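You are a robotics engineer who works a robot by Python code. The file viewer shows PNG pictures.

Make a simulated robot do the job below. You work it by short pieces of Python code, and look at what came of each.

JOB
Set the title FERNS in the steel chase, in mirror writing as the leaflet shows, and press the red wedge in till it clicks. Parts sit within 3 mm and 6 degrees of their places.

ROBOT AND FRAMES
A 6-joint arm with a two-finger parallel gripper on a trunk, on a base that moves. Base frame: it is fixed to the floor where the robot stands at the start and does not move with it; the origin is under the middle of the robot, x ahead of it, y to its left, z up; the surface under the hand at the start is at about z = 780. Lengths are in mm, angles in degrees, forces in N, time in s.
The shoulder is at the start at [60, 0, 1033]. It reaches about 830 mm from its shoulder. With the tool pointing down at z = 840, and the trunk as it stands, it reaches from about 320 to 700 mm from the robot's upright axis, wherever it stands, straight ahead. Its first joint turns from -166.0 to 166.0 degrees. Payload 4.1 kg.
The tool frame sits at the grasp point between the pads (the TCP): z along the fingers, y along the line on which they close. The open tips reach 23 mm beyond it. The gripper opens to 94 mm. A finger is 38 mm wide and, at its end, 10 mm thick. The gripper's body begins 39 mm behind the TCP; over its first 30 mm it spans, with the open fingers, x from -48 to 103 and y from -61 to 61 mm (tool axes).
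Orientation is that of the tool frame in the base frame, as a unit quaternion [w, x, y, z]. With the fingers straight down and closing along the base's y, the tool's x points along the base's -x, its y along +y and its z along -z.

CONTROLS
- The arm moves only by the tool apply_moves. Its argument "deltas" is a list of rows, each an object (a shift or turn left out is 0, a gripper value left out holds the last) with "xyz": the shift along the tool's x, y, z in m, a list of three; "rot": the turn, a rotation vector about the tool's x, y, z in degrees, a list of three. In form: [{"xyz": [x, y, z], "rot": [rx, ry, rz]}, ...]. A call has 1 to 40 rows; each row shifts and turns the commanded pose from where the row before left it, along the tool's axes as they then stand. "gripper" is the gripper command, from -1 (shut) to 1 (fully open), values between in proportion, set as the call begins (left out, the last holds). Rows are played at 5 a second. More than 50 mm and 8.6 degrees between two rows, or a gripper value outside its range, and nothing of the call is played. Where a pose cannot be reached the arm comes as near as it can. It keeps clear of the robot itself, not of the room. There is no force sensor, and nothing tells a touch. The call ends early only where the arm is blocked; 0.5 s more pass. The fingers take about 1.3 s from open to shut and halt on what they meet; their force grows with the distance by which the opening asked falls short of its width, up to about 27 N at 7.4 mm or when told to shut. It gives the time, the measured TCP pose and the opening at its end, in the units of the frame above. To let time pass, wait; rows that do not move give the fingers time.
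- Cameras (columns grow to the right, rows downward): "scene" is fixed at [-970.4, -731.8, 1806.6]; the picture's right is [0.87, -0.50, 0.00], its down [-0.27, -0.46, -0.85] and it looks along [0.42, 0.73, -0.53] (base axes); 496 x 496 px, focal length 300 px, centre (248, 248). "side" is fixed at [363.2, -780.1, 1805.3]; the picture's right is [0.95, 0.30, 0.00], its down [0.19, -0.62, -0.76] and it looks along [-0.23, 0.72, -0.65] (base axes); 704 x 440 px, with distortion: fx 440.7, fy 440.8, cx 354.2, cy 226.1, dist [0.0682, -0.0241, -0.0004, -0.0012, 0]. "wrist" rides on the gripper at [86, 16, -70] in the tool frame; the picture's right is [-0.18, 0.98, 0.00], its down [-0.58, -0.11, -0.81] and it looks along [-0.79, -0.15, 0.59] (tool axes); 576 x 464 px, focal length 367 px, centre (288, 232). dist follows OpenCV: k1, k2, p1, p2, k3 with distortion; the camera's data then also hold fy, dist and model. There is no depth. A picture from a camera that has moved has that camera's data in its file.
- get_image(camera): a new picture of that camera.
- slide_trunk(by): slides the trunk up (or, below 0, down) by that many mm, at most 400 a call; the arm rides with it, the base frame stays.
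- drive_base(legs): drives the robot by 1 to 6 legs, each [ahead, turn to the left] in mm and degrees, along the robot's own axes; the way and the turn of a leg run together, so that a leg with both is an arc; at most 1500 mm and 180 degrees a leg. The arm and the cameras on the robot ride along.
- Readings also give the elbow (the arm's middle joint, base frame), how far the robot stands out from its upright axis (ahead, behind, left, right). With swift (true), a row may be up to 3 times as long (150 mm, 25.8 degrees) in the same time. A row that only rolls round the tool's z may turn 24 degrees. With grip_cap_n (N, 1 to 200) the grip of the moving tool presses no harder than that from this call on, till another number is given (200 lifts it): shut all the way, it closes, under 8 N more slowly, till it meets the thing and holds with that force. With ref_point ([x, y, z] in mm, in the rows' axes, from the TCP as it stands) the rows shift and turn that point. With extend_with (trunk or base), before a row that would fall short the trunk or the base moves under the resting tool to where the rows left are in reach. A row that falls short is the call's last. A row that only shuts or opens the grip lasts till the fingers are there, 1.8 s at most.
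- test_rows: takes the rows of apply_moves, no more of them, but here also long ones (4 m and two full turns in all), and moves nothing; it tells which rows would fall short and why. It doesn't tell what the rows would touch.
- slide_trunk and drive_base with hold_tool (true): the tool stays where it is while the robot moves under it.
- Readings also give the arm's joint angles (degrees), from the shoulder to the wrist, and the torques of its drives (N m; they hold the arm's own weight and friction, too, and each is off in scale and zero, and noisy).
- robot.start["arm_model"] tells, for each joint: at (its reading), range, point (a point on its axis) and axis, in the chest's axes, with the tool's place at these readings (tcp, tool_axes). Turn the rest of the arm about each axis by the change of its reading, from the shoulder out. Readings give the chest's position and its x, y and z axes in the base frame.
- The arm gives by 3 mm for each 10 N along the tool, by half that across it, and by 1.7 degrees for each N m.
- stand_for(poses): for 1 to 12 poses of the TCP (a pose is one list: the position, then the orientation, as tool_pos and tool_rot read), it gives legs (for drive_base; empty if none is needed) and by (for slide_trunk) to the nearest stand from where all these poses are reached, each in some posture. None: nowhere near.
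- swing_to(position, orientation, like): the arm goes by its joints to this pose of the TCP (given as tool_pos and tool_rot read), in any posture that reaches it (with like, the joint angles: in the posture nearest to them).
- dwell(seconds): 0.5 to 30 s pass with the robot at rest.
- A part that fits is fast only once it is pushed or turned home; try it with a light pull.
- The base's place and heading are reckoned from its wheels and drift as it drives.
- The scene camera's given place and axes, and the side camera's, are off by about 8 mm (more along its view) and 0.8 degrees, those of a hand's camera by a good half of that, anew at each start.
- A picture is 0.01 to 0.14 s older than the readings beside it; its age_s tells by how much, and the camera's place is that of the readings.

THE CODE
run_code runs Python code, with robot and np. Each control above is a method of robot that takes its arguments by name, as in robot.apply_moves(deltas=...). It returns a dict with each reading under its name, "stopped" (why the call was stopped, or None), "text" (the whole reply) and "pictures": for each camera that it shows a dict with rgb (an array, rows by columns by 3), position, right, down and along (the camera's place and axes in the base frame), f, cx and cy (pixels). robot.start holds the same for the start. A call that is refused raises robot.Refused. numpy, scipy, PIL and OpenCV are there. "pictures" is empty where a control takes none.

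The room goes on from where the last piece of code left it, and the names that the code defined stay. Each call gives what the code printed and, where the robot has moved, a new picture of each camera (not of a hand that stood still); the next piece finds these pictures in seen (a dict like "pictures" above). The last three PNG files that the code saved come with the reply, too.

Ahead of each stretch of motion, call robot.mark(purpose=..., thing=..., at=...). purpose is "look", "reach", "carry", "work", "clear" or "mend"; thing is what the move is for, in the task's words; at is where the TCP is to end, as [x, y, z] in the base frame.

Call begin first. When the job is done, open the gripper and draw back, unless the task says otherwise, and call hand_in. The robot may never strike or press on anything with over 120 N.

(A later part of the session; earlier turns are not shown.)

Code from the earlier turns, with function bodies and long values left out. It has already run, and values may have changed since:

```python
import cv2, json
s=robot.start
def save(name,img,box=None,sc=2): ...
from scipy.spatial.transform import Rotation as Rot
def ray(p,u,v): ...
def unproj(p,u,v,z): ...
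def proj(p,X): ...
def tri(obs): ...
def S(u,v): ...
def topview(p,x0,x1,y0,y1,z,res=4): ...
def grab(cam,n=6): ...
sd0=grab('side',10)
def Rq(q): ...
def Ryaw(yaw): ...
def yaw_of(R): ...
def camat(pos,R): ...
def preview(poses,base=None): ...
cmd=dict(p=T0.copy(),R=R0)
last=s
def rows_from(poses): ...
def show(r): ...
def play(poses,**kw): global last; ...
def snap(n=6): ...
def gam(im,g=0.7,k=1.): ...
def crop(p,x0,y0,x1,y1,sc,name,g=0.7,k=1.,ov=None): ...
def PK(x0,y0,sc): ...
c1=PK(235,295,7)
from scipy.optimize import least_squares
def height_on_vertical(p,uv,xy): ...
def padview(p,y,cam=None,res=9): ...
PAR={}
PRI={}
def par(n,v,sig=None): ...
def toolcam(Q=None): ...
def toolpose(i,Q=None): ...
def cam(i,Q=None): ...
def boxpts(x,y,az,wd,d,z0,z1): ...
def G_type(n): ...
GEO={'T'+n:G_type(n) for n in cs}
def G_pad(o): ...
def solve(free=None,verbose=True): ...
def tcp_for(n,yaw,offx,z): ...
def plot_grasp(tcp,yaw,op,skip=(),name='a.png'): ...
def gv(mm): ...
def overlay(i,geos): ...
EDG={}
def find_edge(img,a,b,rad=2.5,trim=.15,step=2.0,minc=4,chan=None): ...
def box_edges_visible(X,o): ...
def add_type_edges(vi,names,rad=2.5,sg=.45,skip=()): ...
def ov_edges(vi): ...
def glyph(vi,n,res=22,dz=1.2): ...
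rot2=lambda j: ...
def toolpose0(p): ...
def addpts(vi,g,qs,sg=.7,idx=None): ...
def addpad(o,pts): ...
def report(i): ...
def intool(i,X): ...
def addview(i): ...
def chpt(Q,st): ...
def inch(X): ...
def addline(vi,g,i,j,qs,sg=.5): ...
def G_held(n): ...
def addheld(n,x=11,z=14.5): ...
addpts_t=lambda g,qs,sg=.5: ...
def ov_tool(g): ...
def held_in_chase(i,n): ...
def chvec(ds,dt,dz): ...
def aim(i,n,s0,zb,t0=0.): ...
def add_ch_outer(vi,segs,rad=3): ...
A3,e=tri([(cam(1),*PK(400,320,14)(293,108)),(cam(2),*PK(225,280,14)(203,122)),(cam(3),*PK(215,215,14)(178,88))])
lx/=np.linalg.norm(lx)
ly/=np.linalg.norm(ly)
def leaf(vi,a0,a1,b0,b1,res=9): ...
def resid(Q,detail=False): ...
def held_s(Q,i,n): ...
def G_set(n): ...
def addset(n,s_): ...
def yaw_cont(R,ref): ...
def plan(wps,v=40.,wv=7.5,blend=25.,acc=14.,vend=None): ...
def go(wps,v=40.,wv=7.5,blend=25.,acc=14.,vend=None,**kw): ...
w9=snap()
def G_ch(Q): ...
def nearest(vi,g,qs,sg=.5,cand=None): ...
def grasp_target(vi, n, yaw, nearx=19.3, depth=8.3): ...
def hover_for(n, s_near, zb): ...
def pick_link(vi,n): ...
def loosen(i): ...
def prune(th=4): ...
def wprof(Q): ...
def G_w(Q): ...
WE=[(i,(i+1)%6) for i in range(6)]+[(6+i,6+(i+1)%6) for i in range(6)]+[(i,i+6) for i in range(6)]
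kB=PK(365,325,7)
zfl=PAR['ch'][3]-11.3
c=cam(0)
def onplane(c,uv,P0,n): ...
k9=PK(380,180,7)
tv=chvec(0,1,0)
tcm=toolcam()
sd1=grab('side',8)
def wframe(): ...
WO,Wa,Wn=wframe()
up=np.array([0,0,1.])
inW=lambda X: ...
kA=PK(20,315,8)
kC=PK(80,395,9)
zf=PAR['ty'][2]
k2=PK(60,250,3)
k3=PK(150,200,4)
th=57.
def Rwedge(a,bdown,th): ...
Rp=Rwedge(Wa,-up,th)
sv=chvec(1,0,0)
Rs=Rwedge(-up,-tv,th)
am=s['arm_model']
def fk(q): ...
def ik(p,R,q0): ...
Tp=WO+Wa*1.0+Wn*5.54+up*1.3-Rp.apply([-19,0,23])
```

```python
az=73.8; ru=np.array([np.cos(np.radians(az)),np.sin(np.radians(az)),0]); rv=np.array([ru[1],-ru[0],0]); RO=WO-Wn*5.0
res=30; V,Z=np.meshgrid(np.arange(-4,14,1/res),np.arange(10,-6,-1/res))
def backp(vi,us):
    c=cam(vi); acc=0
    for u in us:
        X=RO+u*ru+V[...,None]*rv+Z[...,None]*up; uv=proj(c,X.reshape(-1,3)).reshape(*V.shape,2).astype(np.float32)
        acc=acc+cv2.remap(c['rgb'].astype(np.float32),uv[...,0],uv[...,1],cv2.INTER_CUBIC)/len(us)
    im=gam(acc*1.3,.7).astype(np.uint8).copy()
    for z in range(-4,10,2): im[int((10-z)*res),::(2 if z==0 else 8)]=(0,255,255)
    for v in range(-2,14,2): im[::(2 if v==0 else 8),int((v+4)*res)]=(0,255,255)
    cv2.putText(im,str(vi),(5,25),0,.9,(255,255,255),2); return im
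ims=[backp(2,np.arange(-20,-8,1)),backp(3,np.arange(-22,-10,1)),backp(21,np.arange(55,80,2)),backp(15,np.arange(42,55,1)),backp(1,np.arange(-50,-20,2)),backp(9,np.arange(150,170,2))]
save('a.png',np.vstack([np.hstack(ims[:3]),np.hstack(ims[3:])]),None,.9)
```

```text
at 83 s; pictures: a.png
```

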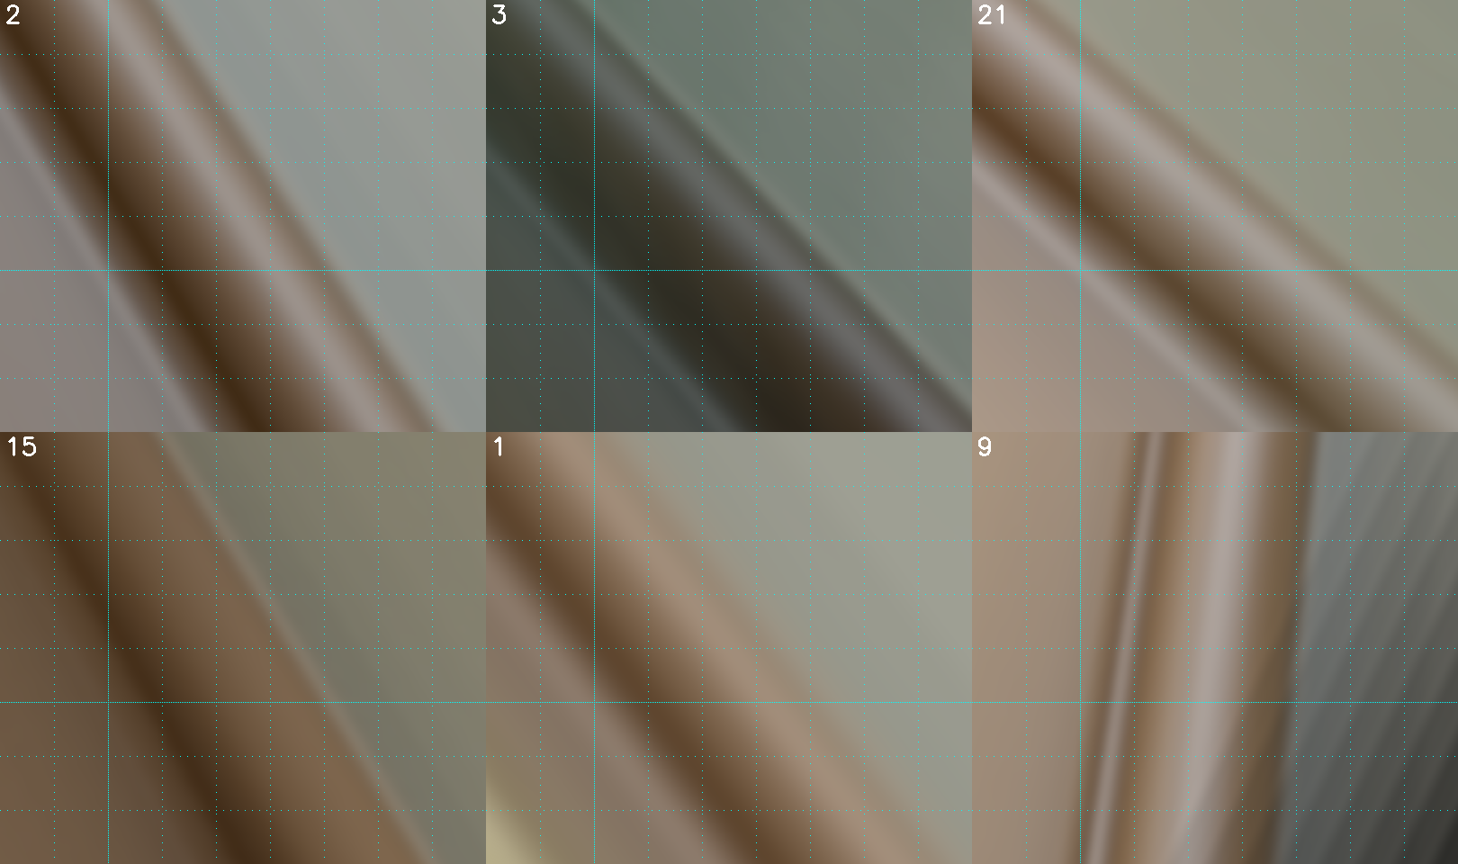

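```python
def Ryt(yaw,tilt): return Ryaw(yaw)*Rot.from_euler('y',tilt,degrees=True)
cmd['tilt']=0.
def plan5(wps,v=40.,wv=8.3,blend=25.,acc=14.,vend=None,start=None):
    W=np.array([start or [*cmd['p'],cmd['yaw'],cmd['tilt']]]+[list(x) for x in wps],float)
    sc=np.array([1,1,1,v/wv,v/wv]); Q=W*sc
    L=lambda d: np.maximum(np.linalg.norm(d[...,:3],axis=-1),np.linalg.norm(d[...,3:],axis=-1))
    pl=[Q[0]]
    for i in range(1,len(Q)-1):
        a,b=Q[i-1]-Q[i],Q[i+1]-Q[i]
        bl=blend[i-1] if np.ndim(blend) else blend
        A=Q[i]+a*min(.5,bl/max(L(a),1e-6)); B=Q[i]+b*min(.5,bl/max(L(b),1e-6))
        for t in np.linspace(0,1,16): pl.append((1-t)**2*A+2*t*(1-t)*Q[i]+t*t*B)
    pl.append(Q[-1]); pl=np.array(pl)
    sl=np.r_[0,np.cumsum(L(np.diff(pl,axis=0))+1e-9)]; T=sl[-1]
    ss=np.linspace(0,T,2001); mid=(ss[1:]+ss[:-1])/2
    vel=np.minimum(v,np.minimum(np.sqrt(2*acc*mid),np.sqrt(2*(vend or acc)*(T-mid))))
    tt=np.r_[0,np.cumsum(np.diff(ss)/vel)]; n=max(1,int(np.ceil(tt[-1])))
    sq=np.interp(np.linspace(0,tt[-1],n+1)[1:],tt,ss)
    X=np.stack([np.interp(sq,sl,pl[:,k]) for k in range(5)],-1)/sc
    return [(x[:3],Ryt(x[3],x[4])) for x in X]
def go5(wps,v=40.,wv=8.3,blend=25.,acc=14.,vend=None,**kw):
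    r=play(plan5(wps,v,wv,blend,acc,vend),**kw); cmd['yaw'],cmd['tilt']=wps[-1][3:]; return r
th=62.; yW=PAR['W'][2]-180; Rp=Ryt(yW,th); yP=PAR['ch'][2]+90; Rs=Ryt(yP,th-90)
print((Rp*Rwedge(Wa,-up,th).inv()).magnitude(),(Rs*Rwedge(-up,-tv,th).inv()).magnitude())
Tp=WO+Wa*4.5+Wn*5.54+up*6.2-Rp.apply([-19,0,23]); print('pick',Tp)
OFF=np.array([1.0,.2,1.2])
pre=Tp-OFF+[0,0,24]; p=cmd['p']
wps=[[p[0],p[1],880,74,0],[555,70,900,-25,12],[pre[0],pre[1],pre[2]+20,yW,th],[*pre,yW,th]]
PS1=plan5(wps,blend=[22,120,12],vend=8); print(len(PS1)); print(robot.test_rows(deltas=rows_from(PS1))['text'])
# hand outline for clearance tests
HB=[(x,y,z) for x in(-27,27) for y in(-50,50) for z in(-39,-85)]+[(-48,y,z) for y in(-22,22) for z in(-42,-90)]+[(x,y,z) for x in(72,106) for y in(0,34) for z in(-55,-92)]+[(x,y,23) for x in(-19,19) for y in(-20,20)]
Ln=np.cross(lx,ly); Ln*=-np.sign(Ln[0])
def audit(PS,q):
    for k,(p_,R_) in enumerate(PS):
        q,e=ik(p_,R_,q); _,_,J=fk(q); X=p_+R_.apply(HB); d=(X-A3)@Ln; m=(X-A3)@lx<15
        if k%2==0 or k==len(PS)-1: print(k,np.round(p_),np.round(q),'lowest %.0f'%X[:,2].min(),'leaflet %.0f'%(d[m].min() if m.any() else 999),'wrist',np.round(J[4]),'%.0f'%((J[4]-A3)@Ln),'s max %.0f'%inch(np.vstack([X,J[4]]))[:,0].max())
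    return q
q=audit(PS1+[(Tp,Rp)],last['joint angles'])
```

```text
2.0770370905276122e-16 8.962323555904865e-15
pick [592.65 -83.33 818.72]
28
every row is in reach
0 [514. 226. 843.] [-26.  44.   0.  91.  -0.  45. -48.] lowest 820 leaflet 195 wrist [ 515.  226. 1020.] 315 s max 127
2 [517. 216. 881.] [-25.  40.   0.  91.  -1.  50. -42.] lowest 858 leaflet 210 wrist [ 518.  218. 1058.] 329 s max 121
4 [524. 190. 885.] [-23.  40.   0.  90.  -2.  52. -27.] lowest 861 leaflet 195 wrist [ 529.  197. 1061.] 315 s max 103
6 [531. 164. 888.] [-20.  40.   0.  89.  -2.  55. -14.] lowest 863 leaflet 182 wrist [ 543.  173. 1064.] 299 s max 82
8 [537. 138. 891.] [-16.  41.   0.  87.  -0.  59.  -2.] lowest 866 leaflet 171 wrist [ 557.  145. 1067.] 280 s max 63
10 [544. 112. 895.] [-12.  41.   0.  86.   2.  61.  10.] lowest 869 leaflet 161 wrist [ 571.  113. 1070.] 261 s max 37
12 [551.  86. 897.] [-8. 43.  0. 83.  5. 65. 20.] lowest 870 leaflet 148 wrist [ 586.   77. 1070.] 239 s max 5
14 [558.  58. 895.] [-3. 45.  0. 80. 10. 70. 29.] lowest 868 leaflet 128 wrist [ 603.   32. 1064.] 209 s max -17
16 [564.  31. 890.] [ 2. 49.  0. 75. 17. 75. 35.] lowest 861 leaflet 104 wrist [ 617.  -22. 1051.] 174 s max -31
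18 [571.   3. 883.] [ 8. 53.  0. 72. 26. 80. 40.] lowest 853 leaflet 84 wrist [ 623.  -81. 1030.] 142 s max -57
20 [578. -25. 876.] [14. 56.  0. 70. 36. 82. 44.] lowest 846 leaflet 64 wrist [ 614. -140. 1006.] 119 s max -93
22 [584. -53. 869.] [20. 59.  0. 71. 47. 81. 46.] lowest 840 leaflet 46 wrist [ 594. -192.  978.] 107 s max -135
24 [590. -75. 864.] [24. 60.  0. 73. 57. 80. 45.] lowest 835 leaflet 34 wrist [ 570. -226.  954.] 104 s max -158
26 [592. -84. 846.] [25. 62.  0. 73. 61. 79. 44.] lowest 819 leaflet 22 wrist [ 560. -237.  929.] 96 s max -167
28 [593. -83. 819.] [25. 66.  0. 71. 61. 78. 42.] lowest 791 leaflet 7 wrist [ 561. -236.  902.] 81 s max -167
at 83 s; pictures: scene, wrist, side
```

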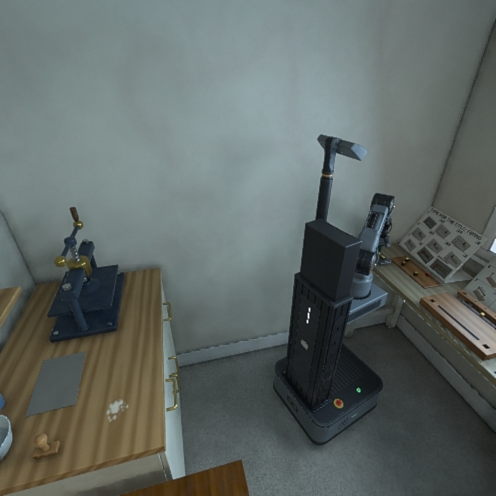

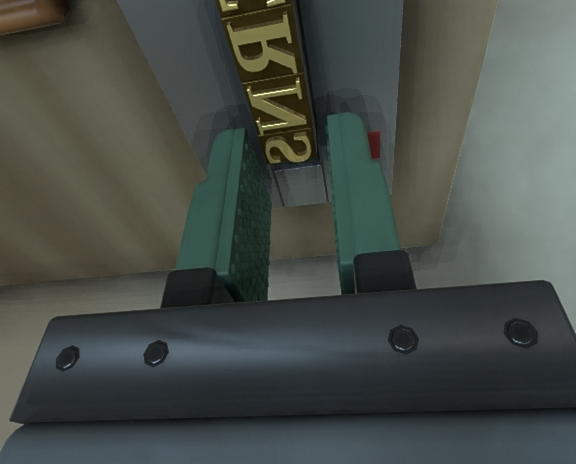

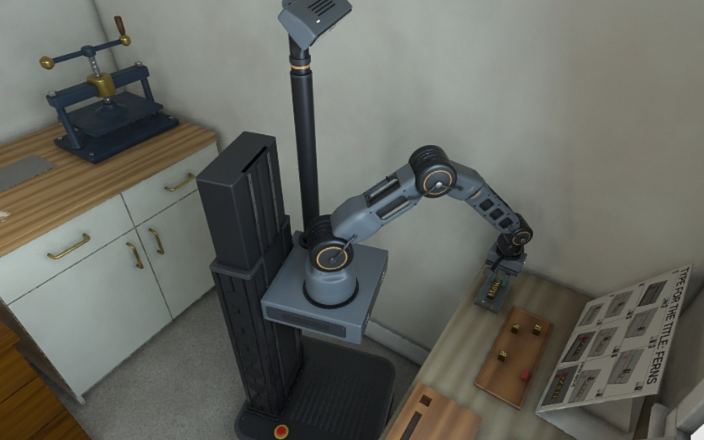

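```python
print('2nd leaflet',unproj(cam(0),312,186,782),'bar',unproj(cam(0),306,186,810),unproj(cam(0),306,166,810))
robot.mark(purpose='reach',thing='red wedge',at=[float(x) for x in Tp])
r=go5(wps,blend=[22,120,12],vend=8,gripper=gv(19.8))
w34=snap(); addview(34); PRI['v34']=(np.r_[.5*OFF+.5*(w34['tp']-w34['cp']),0,0,0],np.array([1,1,1,.2,.2,.2])); PAR['v34']=PRI['v34'][0].copy()
crop(w34,100,160,500,464,3,'a.png',ov=overlay(34,['W','TB']))
sd2=grab('side',6); save('b.png',gam(sd2['rgb']),(450,320,600,440),7)
```

```text
2nd leaflet [ 633.46 -239.04  782.  ] bar [ 602.61 -243.5   810.  ] [ 569.6  -238.85  810.  ]
t 89.1 pos [593.0, -83.1, 842.5] yaw -101.66 rot [-0.326, 0.664, 0.542, 0.398] open 19.3 stop None | cmd [591.65 -83.53 841.52] -101.58
  q [25.2, 62.9, 0.0, 73.1, 60.9, 78.9, 43.6] tau [-0.57, -20.29, -0.23, -5.67, 0.79, 0.7, -0.01] chest [-0.7, -0.0, 1033.7]
snap 34
at 89 s; pictures: scene, wrist, side, a.png, b.png
```

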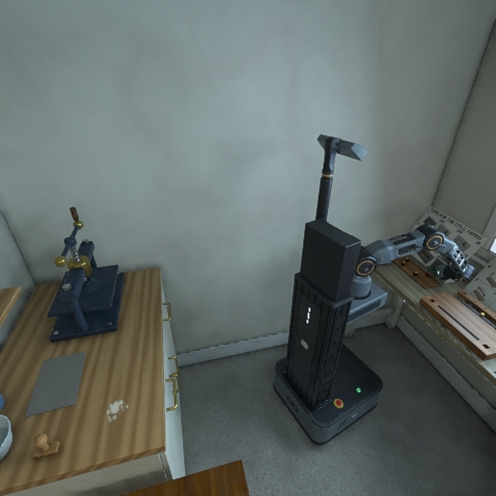

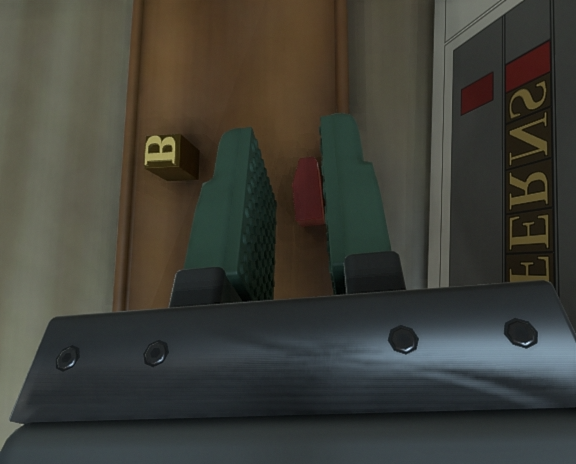

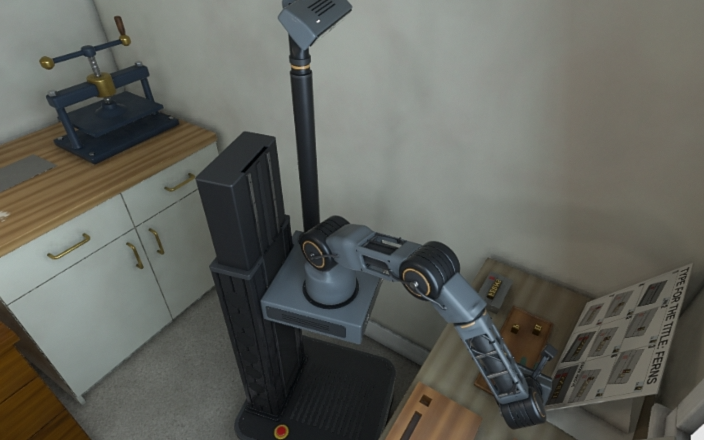

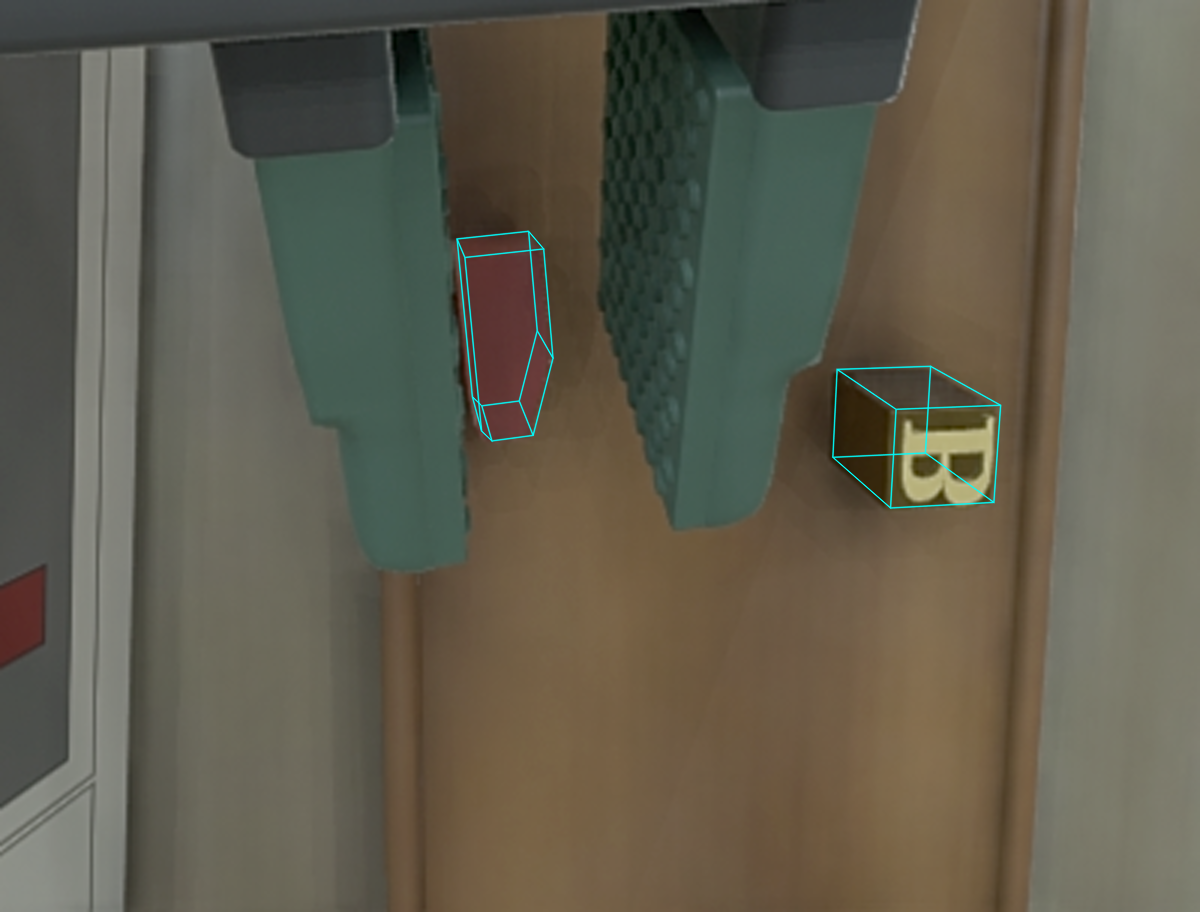

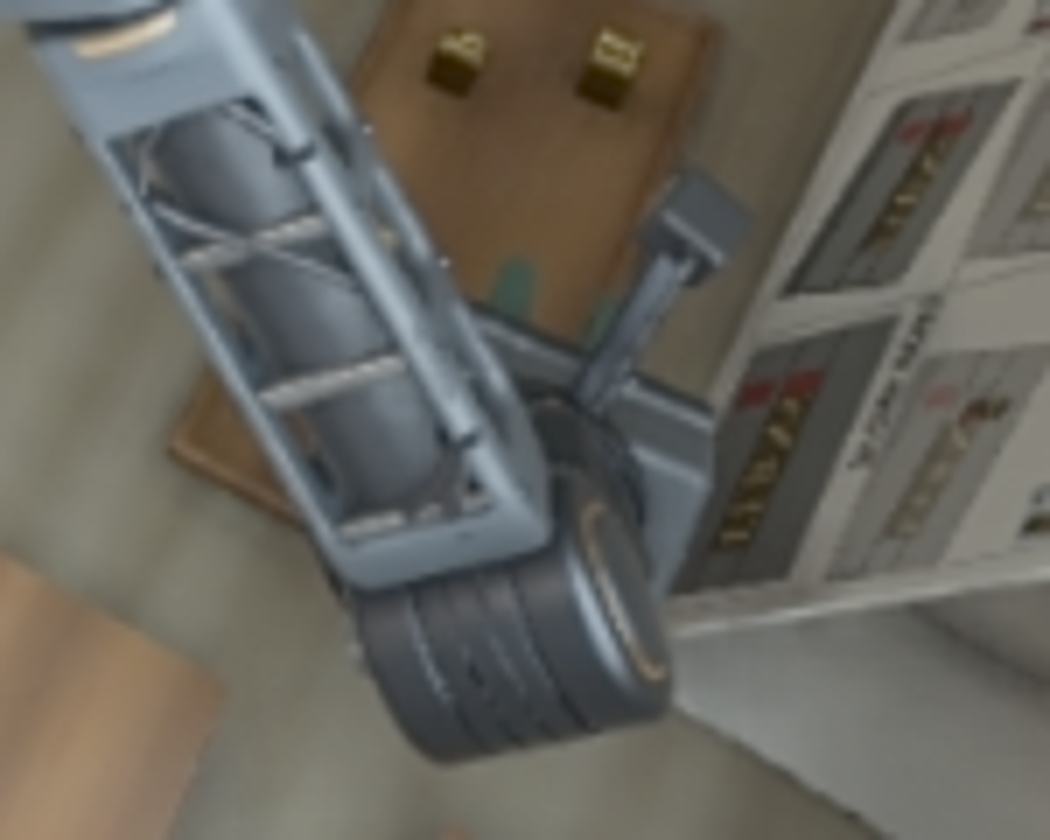

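```python
save('a.png',np.hstack([crop(w34,240,228,300,318,11,None,g=.5),crop(w34,370,265,440,355,11,None,g=.5)]),None,1)
```

```text
at 89 s; pictures: a.png
```

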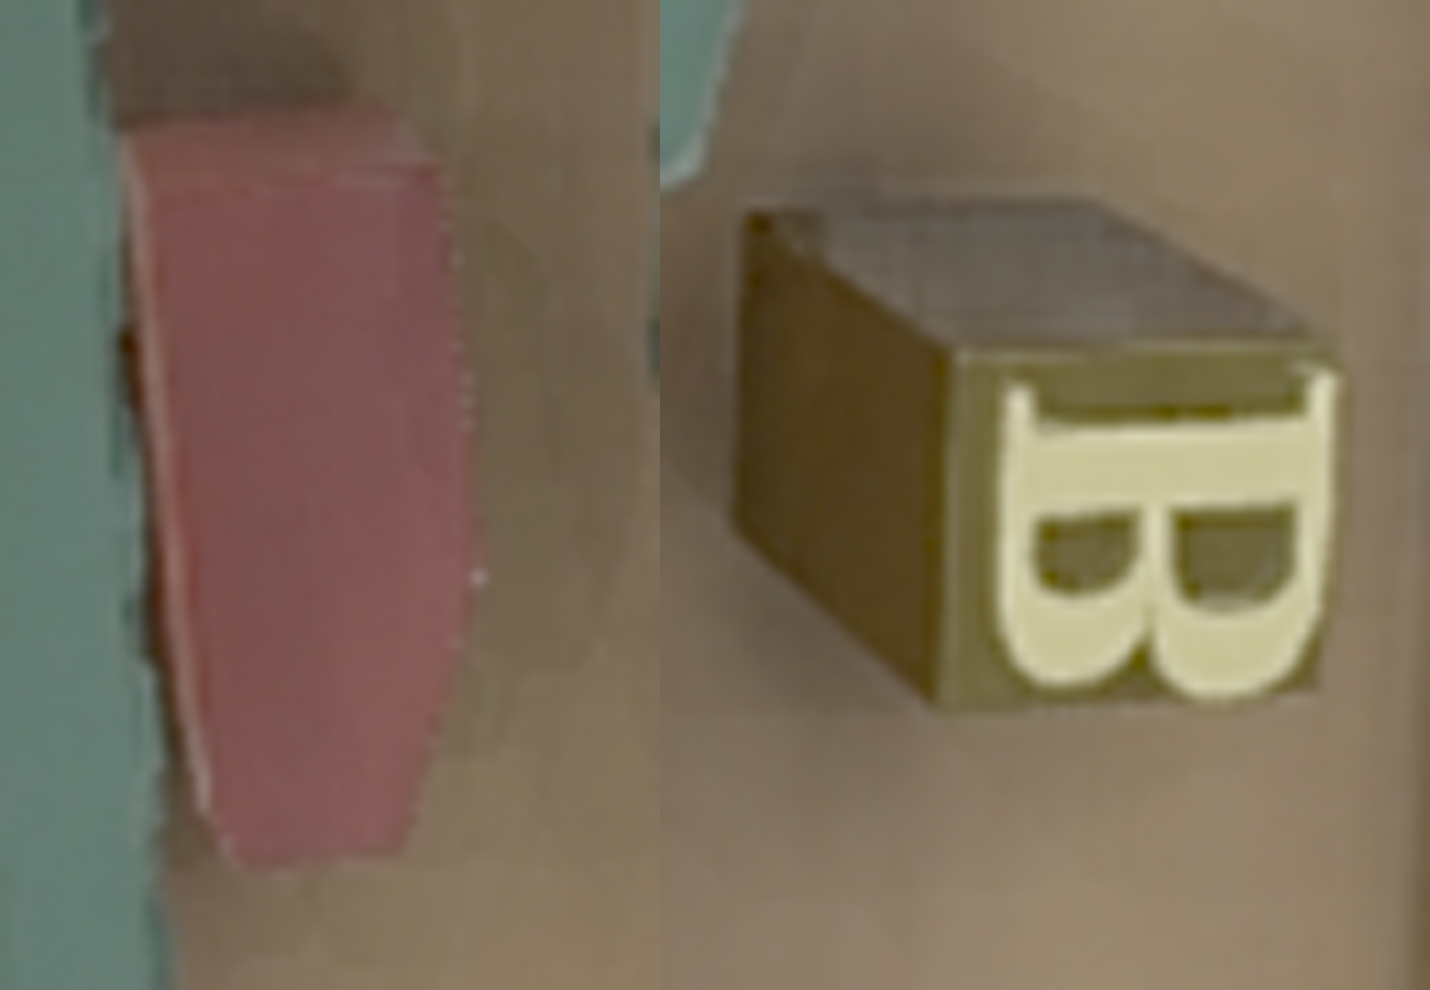

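```python
kA=PK(240,228,11); kB=lambda X,Y:PK(370,265,11)(X-660,Y)
addpts(34,'W',{0:kA(117,128),1:kA(385,97),6:kA(140,197),7:kA(441,163),8:kA(482,577),9:kA(405,857),10:kA(238,874),11:kA(203,815)},.6)
nearest(34,'TB',[kB(743,210),kB(733,530),kB(1098,200)],.5,range(4)); nearest(34,'TB',[kB(953,350),kB(935,713),kB(1335,335),kB(1315,692)],.5,range(4,8))
solve(['v34']); t,R=toolpose(34)
print(inW(t+R.apply([[-19,0,23],[19,0,23],[0,0,0]])), 'y axis',R.apply([0,1,0])@np.array([Wa,Wn,up]).T,'z',np.degrees(np.arccos(-R.apply([0,0,1])[2])))
C2=inW(t+R.apply([-19,0,23])); d=(np.array([4.5,5.54,6.3])-C2); tgt=cmd['p']+d[0]*Wa+d[1]*Wn+d[2]*up; print(d,tgt)
r=go5([[tgt[0],tgt[1],tgt[2]+10,yW,th],[*tgt,yW,th]],v=7,acc=4,vend=3,blend=4)
w35=snap(); addview(35); PRI['v35']=(PAR['v34'].copy(),np.array([.7,.7,.7,.15,.15,.15])); PAR['v35']=PAR['v34'].copy()
crop(w35,100,160,500,464,3,'a.png',ov=overlay(35,['W','TB']))
save('b.png',np.hstack([crop(w35,243,230,308,330,10,None,g=.5),crop(w35,390,270,465,370,10,None,g=.5)]),None,1)
```

```text
rms 0.7171630681539358 2411
v34 [ 0.57  0.39  1.22 -0.08 -0.03  0.15] +- [0.2  0.2  0.4  0.19 0.18 0.11]
[[ 4.57  6.01 30.21]
 [22.45  6.08 63.74]
 [-6.79  6.   57.8 ]] y axis [ 0. -1.  0.] z 61.924895238489356
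[ -0.07  -0.47 -23.91] [592.09 -83.69 817.62]
t 90.6 pos [593.9, -83.4, 819.8] yaw -101.58 rot [-0.326, 0.664, 0.542, 0.399] open 19.3 stop None | cmd [592.09 -83.69 817.62] -101.58
  q [25.2, 66.3, 0.0, 71.0, 61.1, 78.3, 42.4] tau [-0.6, -19.52, -0.22, -5.91, 0.72, 0.72, -0.02] chest [-0.7, -0.0, 1033.7]
snap 35
at 91 s; pictures: scene, wrist, side, a.png, b.png
```

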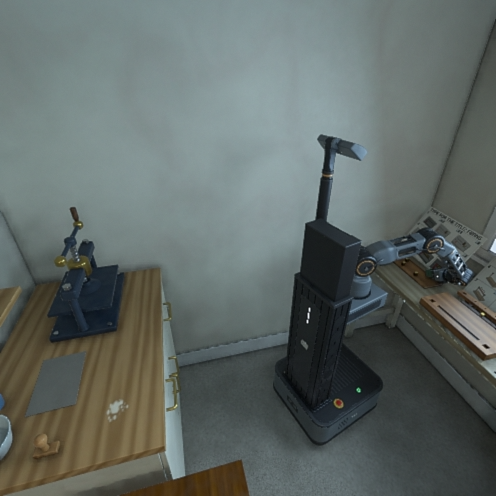

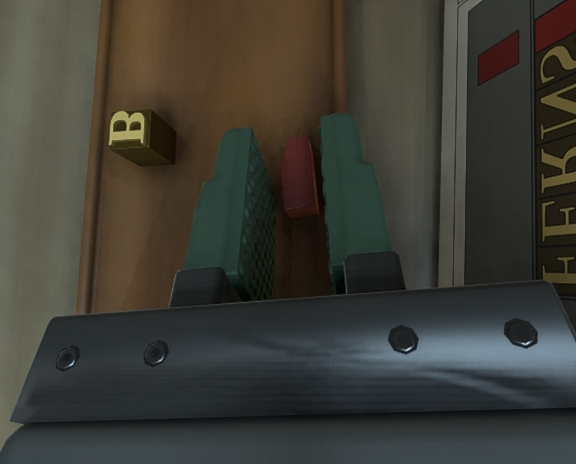

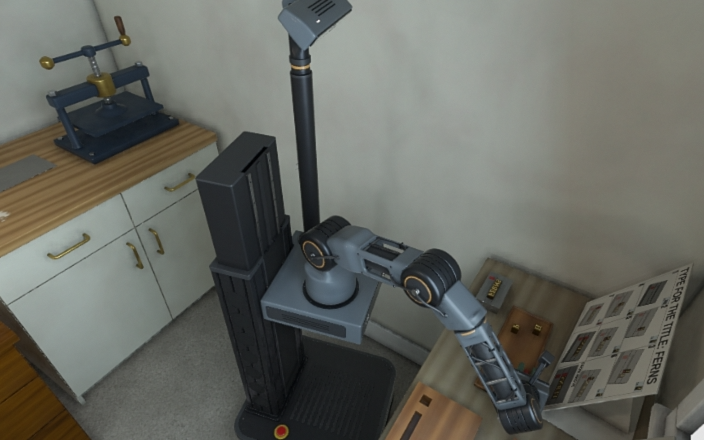

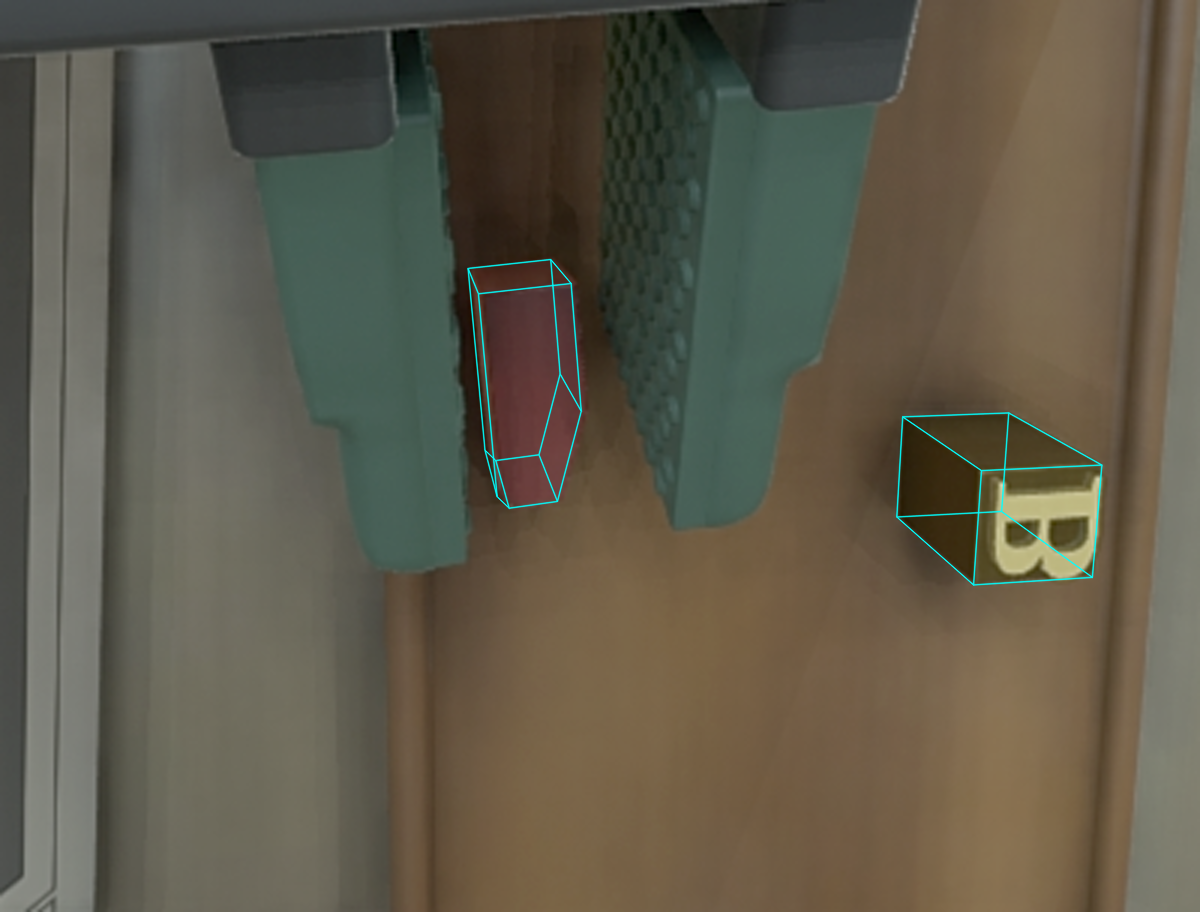

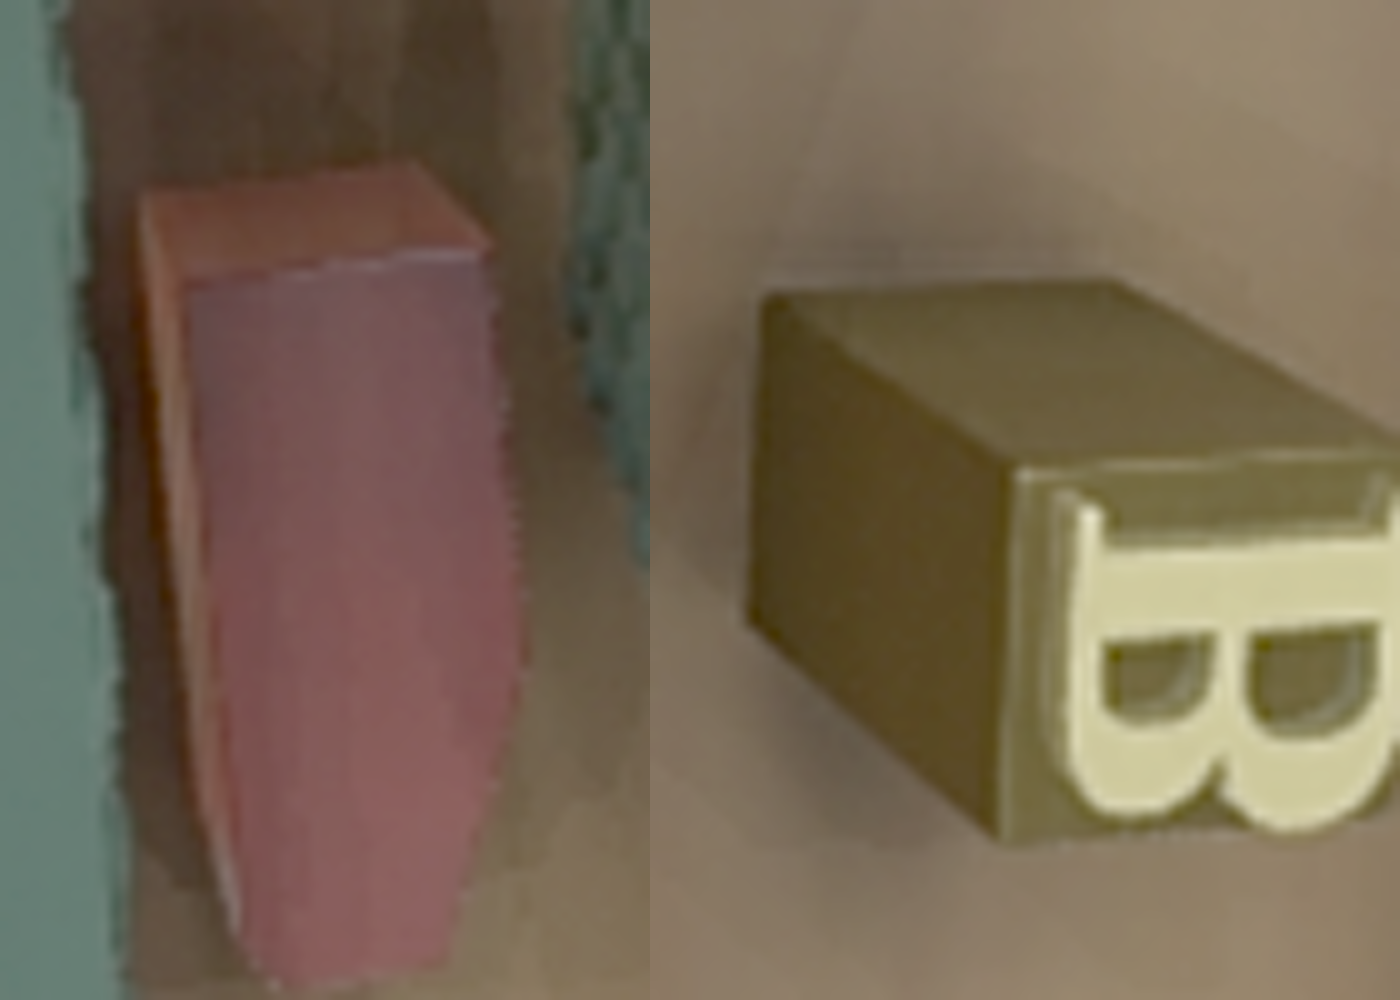

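```python
kA=PK(243,230,10); kB=lambda X,Y:PK(390,270,10)(X-650,Y)
addpts(35,'W',{0:kA(138,198),1:kA(415,163),6:kA(180,287),7:kA(491,247),8:kA(527,675),9:kA(445,965),10:kA(275,988),11:kA(238,935)},.6)
nearest(35,'TB',[kB(761,294),kB(746,625),kB(1112,278)],.5,range(4)); nearest(35,'TB',[kB(1018,470),kB(1002,845)],.5,range(4,8))
solve(['v35']); t,R=toolpose(35)
print(inW(t+R.apply([[-19,0,23],[19,0,23],[0,0,0]])))
C2=inW(t+R.apply([-19,0,23]))
if abs(C2[0]-4.5)<1 and abs(C2[1]-5.54)<1 and 5<C2[2]<7.5:
    r=play([(cmd['p'],cmd['R'])]*4,gripper=-1,grip_cap_n=18)
    w36=snap(); addview(36); PRI['v36']=(PAR['v35'].copy(),np.array([.4,.4,.4,.1,.1,.1])); PAR['v36']=PAR['v35'].copy()
    save('b.png',np.hstack([crop(w36,243,230,313,335,10,None,g=.5),crop(w36,243,230,313,335,10,None,g=.5,ov=overlay(36,['W']))]),None,1)
```

```text
rms 0.7191470438565611 2443
v35 [ 1.11 -0.04  1.91 -0.1  -0.02  0.23] +- [0.12 0.15 0.34 0.14 0.14 0.1 ]
[[ 4.17  4.94  6.99]
 [22.07  5.03 40.51]
 [-7.17  4.91 34.58]]
t 92.5 pos [594.0, -83.4, 819.3] yaw -101.58 rot [-0.326, 0.664, 0.542, 0.399] open 10.5 stop None | cmd [592.09 -83.69 817.62] -101.58
  q [25.2, 66.4, 0.0, 70.9, 61.1, 78.3, 42.4] tau [-0.55, -19.89, -0.16, -5.67, 0.69, 0.74, 0.01] chest [-0.7, -0.0, 1033.7]
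snap 36
at 93 s; pictures: scene, wrist, side, b.png
```

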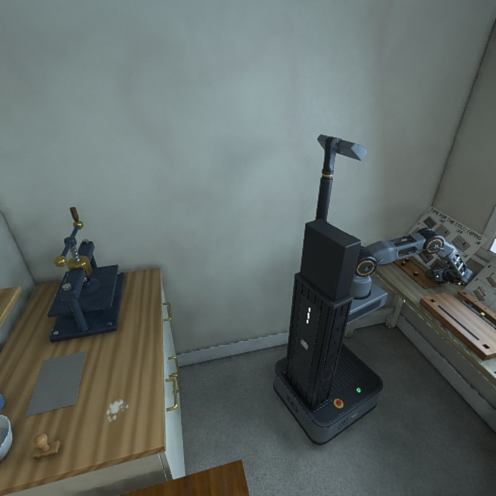

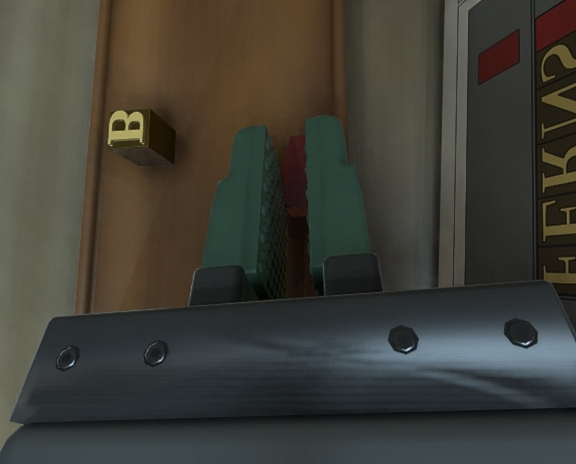

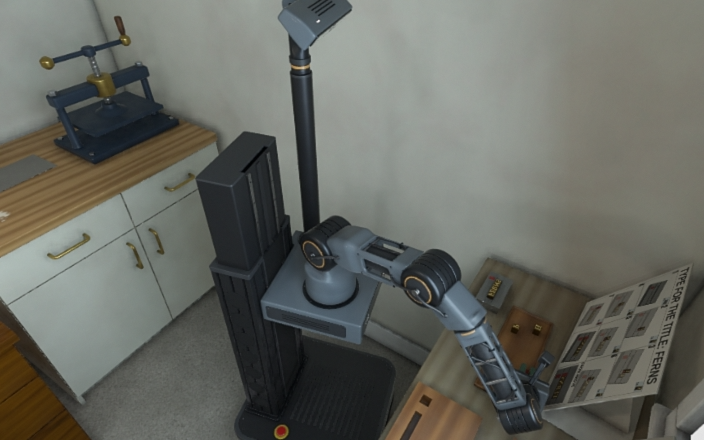

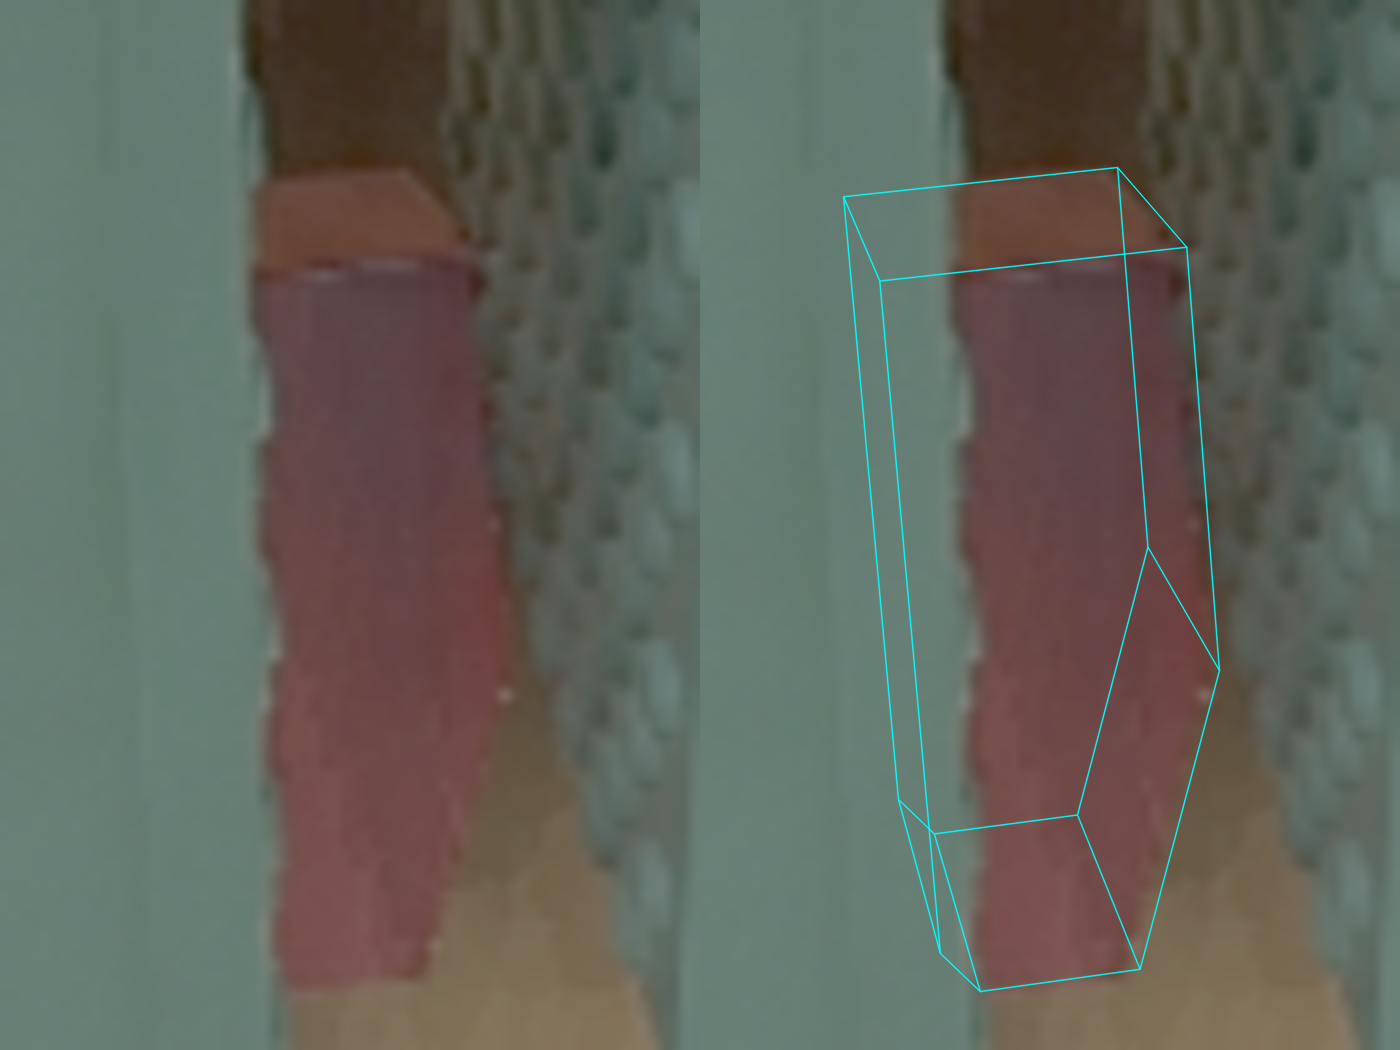

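```python
add_type_edges(36,'B',rad=2.5); solve(['v36']); t,R=toolpose(36)
Wt=intool(36,GEO['W'](PAR)); Wt[:,1]-=(Wt[0,1]+Wt[1,1])/2; print(Wt)
par('HW',np.zeros(4),[.4,.15,.4,.7])  # shift in tool axes and turn about the closing axis
GEO['HW']=lambda Q: Rot.from_euler('y',Q['HW'][3],degrees=True).apply(Wt-Wt[6]*[1,0,1])+Wt[6]*[1,0,1]+Q['HW'][:3]; EDG['HW']=WE
def wedge_in_chase(t,R): return inch(t+R.apply(GEO['HW'](PAR)))
def place_tcp(s0,t0,ztip):
    X=wedge_in_chase(np.zeros(3),Rs); return chvec(s0-X[[0,6],0].mean(),t0-X[:,1].mean(),ztip-X[[3,4,9,10],2].mean())
Tq=place_tcp(75.3,0,-4); print(Tq); print(wedge_in_chase(Tq,Rs)); print('pad corners',inch(Tq+Rs.apply([[19,5.3,23],[-19,5.3,23],[19,-5.3,23]])))
hv=place_tcp(75.3,0,17)-OFF; p=cmd['p']
wps=[[p[0],p[1],p[2]+62,yW,th],[555,70,905,10,5],[hv[0],hv[1],hv[2]+25,yP,th-90],[*hv,yP,th-90]]
PS2=plan5(wps,blend=[25,150,14],vend=7,acc=10); print(len(PS2)); print(robot.test_rows(deltas=rows_from(PS2[:40]))['text'])
q=audit(PS2+[(Tq,Rs)],last['joint angles'])
print(min((p_+R_.apply(Wt))[:,2].min() for p_,R_ in PS2[6:]))
```

```text
rms 0.7147327234136422 2500
v36 [ 1.2  -0.13  1.73 -0.1  -0.07  0.2 ] +- [0.17 0.19 0.31 0.1  0.1  0.09]
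[[-26.95   5.54  22.57]
 [-26.92  -5.54  22.59]
 [-19.46  -5.48  36.57]
 [-14.31  -1.64  46.24]
 [-14.33   4.3   46.22]
 [-15.11   5.63  44.75]
 [-12.5    5.56  14.86]
 [-12.47  -5.51  14.88]
 [ -5.01  -5.46  28.86]
 [  0.14  -1.61  38.53]
 [  0.12   4.33  38.51]
 [ -0.66   5.65  37.04]]
[541.54 220.66 836.82]
[[75.31 -8.22 22.81]
 [86.39 -8.2  22.77]
 [86.33 -8.18  6.93]
 [82.49 -8.17 -4.02]
 [76.55 -8.18 -4.  ]
 [75.22 -8.18 -2.34]
 [75.29  8.16 22.84]
 [86.36  8.17 22.8 ]
 [86.31  8.2   6.96]
 [82.46  8.21 -4.  ]
 [76.52  8.2  -3.98]
 [75.2   8.19 -2.31]]
pad corners [[75.55 32.15  0.86]
 [75.55 -1.4  18.7 ]
 [86.15 32.15  0.86]]
41
every row is in reach
0 [592. -84. 824.] [25. 66.  0. 72. 61. 78. 42.] lowest 796 leaflet 10 wrist [ 561. -237.  907.] 84 s max -167
2 [592. -83. 865.] [25. 60.  0. 74. 60. 80. 45.] lowest 837 leaflet 31 wrist [ 561. -236.  948.] 105 s max -167
4 [588. -65. 883.] [22. 59.  0. 69. 49. 84. 46.] lowest 854 leaflet 45 wrist [ 592. -211.  984.] 105 s max -147
6 [583. -45. 886.] [17. 59.  0. 65. 38. 88. 44.] lowest 856 leaflet 55 wrist [ 619. -171. 1005.] 105 s max -120
8 [578. -25. 889.] [12. 58.  0. 63. 28. 89. 39.] lowest 859 leaflet 67 wrist [ 637. -124. 1024.] 115 s max -90
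10 [573.  -5. 893.] [ 7. 56.  0. 65. 19. 87. 32.] lowest 863 leaflet 82 wrist [ 642.  -73. 1041.] 135 s max -70
12 [568.  15. 896.] [ 2. 52.  0. 69. 12. 82. 24.] lowest 867 leaflet 99 wrist [ 634.  -24. 1056.] 163 s max -59
14 [564.  35. 899.] [-2. 47.  0. 75.  6. 75. 15.] lowest 871 leaflet 118 wrist [ 617.   20. 1067.] 196 s max -42
16 [559.  54. 901.] [-6. 43.  0. 82.  1. 67.  6.] lowest 875 leaflet 133 wrist [ 594.   54. 1075.] 228 s max -15
18 [556.  72. 902.] [-8. 40.  0. 87. -1. 59. -6.] lowest 878 leaflet 142 wrist [ 573.   77. 1078.] 254 s max 3
20 [553.  89. 902.] [-10.  37.   0.  91.  -0.  52. -20.] lowest 878 leaflet 148 wrist [ 556.   91. 1079.] 271 s max 13
22 [552. 105. 900.] [-12.  36.   0.  93.   2.  48. -36.] lowest 876 leaflet 154 wrist [ 546.   99. 1076.] 281 s max 24
24 [550. 121. 897.] [-12.  36.   0.  94.   7.  46. -54.] lowest 872 leaflet 163 wrist [ 541.  104. 1073.] 284 s max 34
26 [549. 136. 895.] [-13.  37.   0.  94.  12.  46. -74.] lowest 869 leaflet 165 wrist [ 543.  108. 1069.] 282 s max 44
28 [547. 152. 892.] [-13.  39.   0.  92.  17.  49. -92.] lowest 866 leaflet 166 wrist [ 550.  112. 1065.] 275 s max 59
30 [546. 168. 890.] [ -13.   41.    0.   88.   20.   55. -109.] lowest 862 leaflet 153 wrist [ 563.  121. 1060.] 265 s max 72
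32 [544. 183. 887.] [ -15.   45.    0.   82.   21.   62. -123.] lowest 859 leaflet 135 wrist [ 579.  135. 1054.] 253 s max 92
34 [543. 199. 885.] [ -16.   50.    0.   75.   20.   71. -135.] lowest 856 leaflet 122 wrist [ 598.  156. 1048.] 241 s max 110
36 [541. 213. 883.] [ -18.   55.    0.   67.   18.   79. -144.] lowest 854 leaflet 118 wrist [ 613.  181. 1042.] 233 s max 124
38 [541. 220. 872.] [ -19.   59.    0.   62.   16.   84. -150.] lowest 843 leaflet 112 wrist [ 620.  198. 1028.] 225 s max 130
40 [541. 220. 857.] [ -19.   60.    0.   61.   16.   82. -150.] lowest 827 leaflet 104 wrist [ 620.  198. 1013.] 217 s max 130
41 [542. 221. 837.] [ -19.   62.    0.   60.   16.   81. -151.] lowest 808 leaflet 93 wrist [621. 198. 993.] 206 s max 131
822.5180477366927
at 93 s; pictures: scene, wrist, side
```

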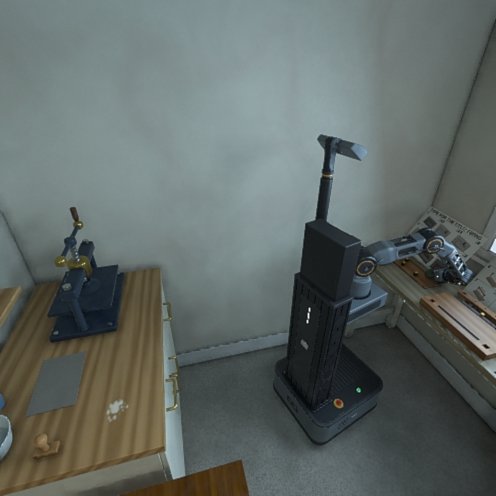

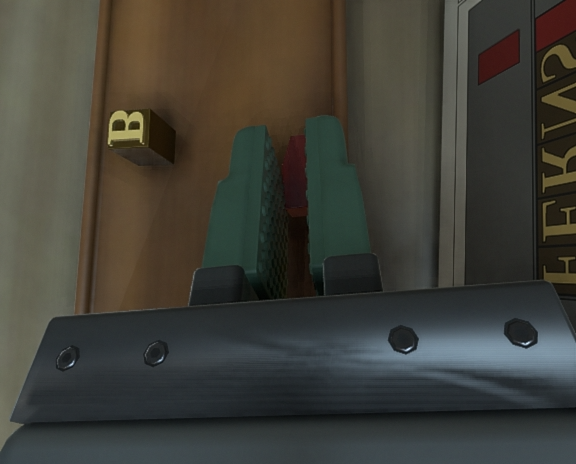

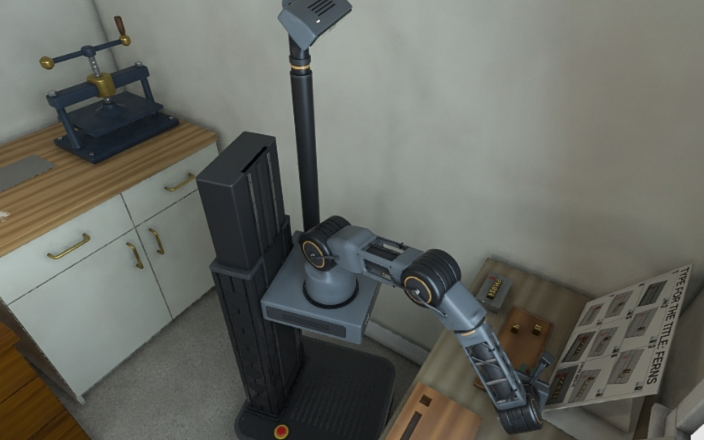

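```python
robot.mark(purpose='carry',thing='red wedge',at=[float(x) for x in Tq])
r=go5([[p[0],p[1],p[2]+25,yW,th]],v=12,acc=6)
w37=snap(); addview(37)
save('b.png',np.hstack([crop(w36,243,230,313,335,9,None,g=.5,ov=ov_tool('HW')),crop(w37,243,230,313,335,9,None,g=.5,ov=ov_tool('HW'))]),None,1)
```

```text
t 93.8 pos [594.0, -83.6, 844.2] yaw -101.49 rot [-0.325, 0.664, 0.542, 0.399] open 10.5 stop None | cmd [592.09 -83.69 842.62] -101.58
  q [25.2, 62.8, 0.0, 72.9, 60.9, 78.9, 43.8] tau [-0.62, -19.82, -0.34, -5.78, 0.7, 0.85, 0.0] chest [-0.7, -0.0, 1033.7]
snap 37
at 94 s; pictures: scene, wrist, side, b.png
```

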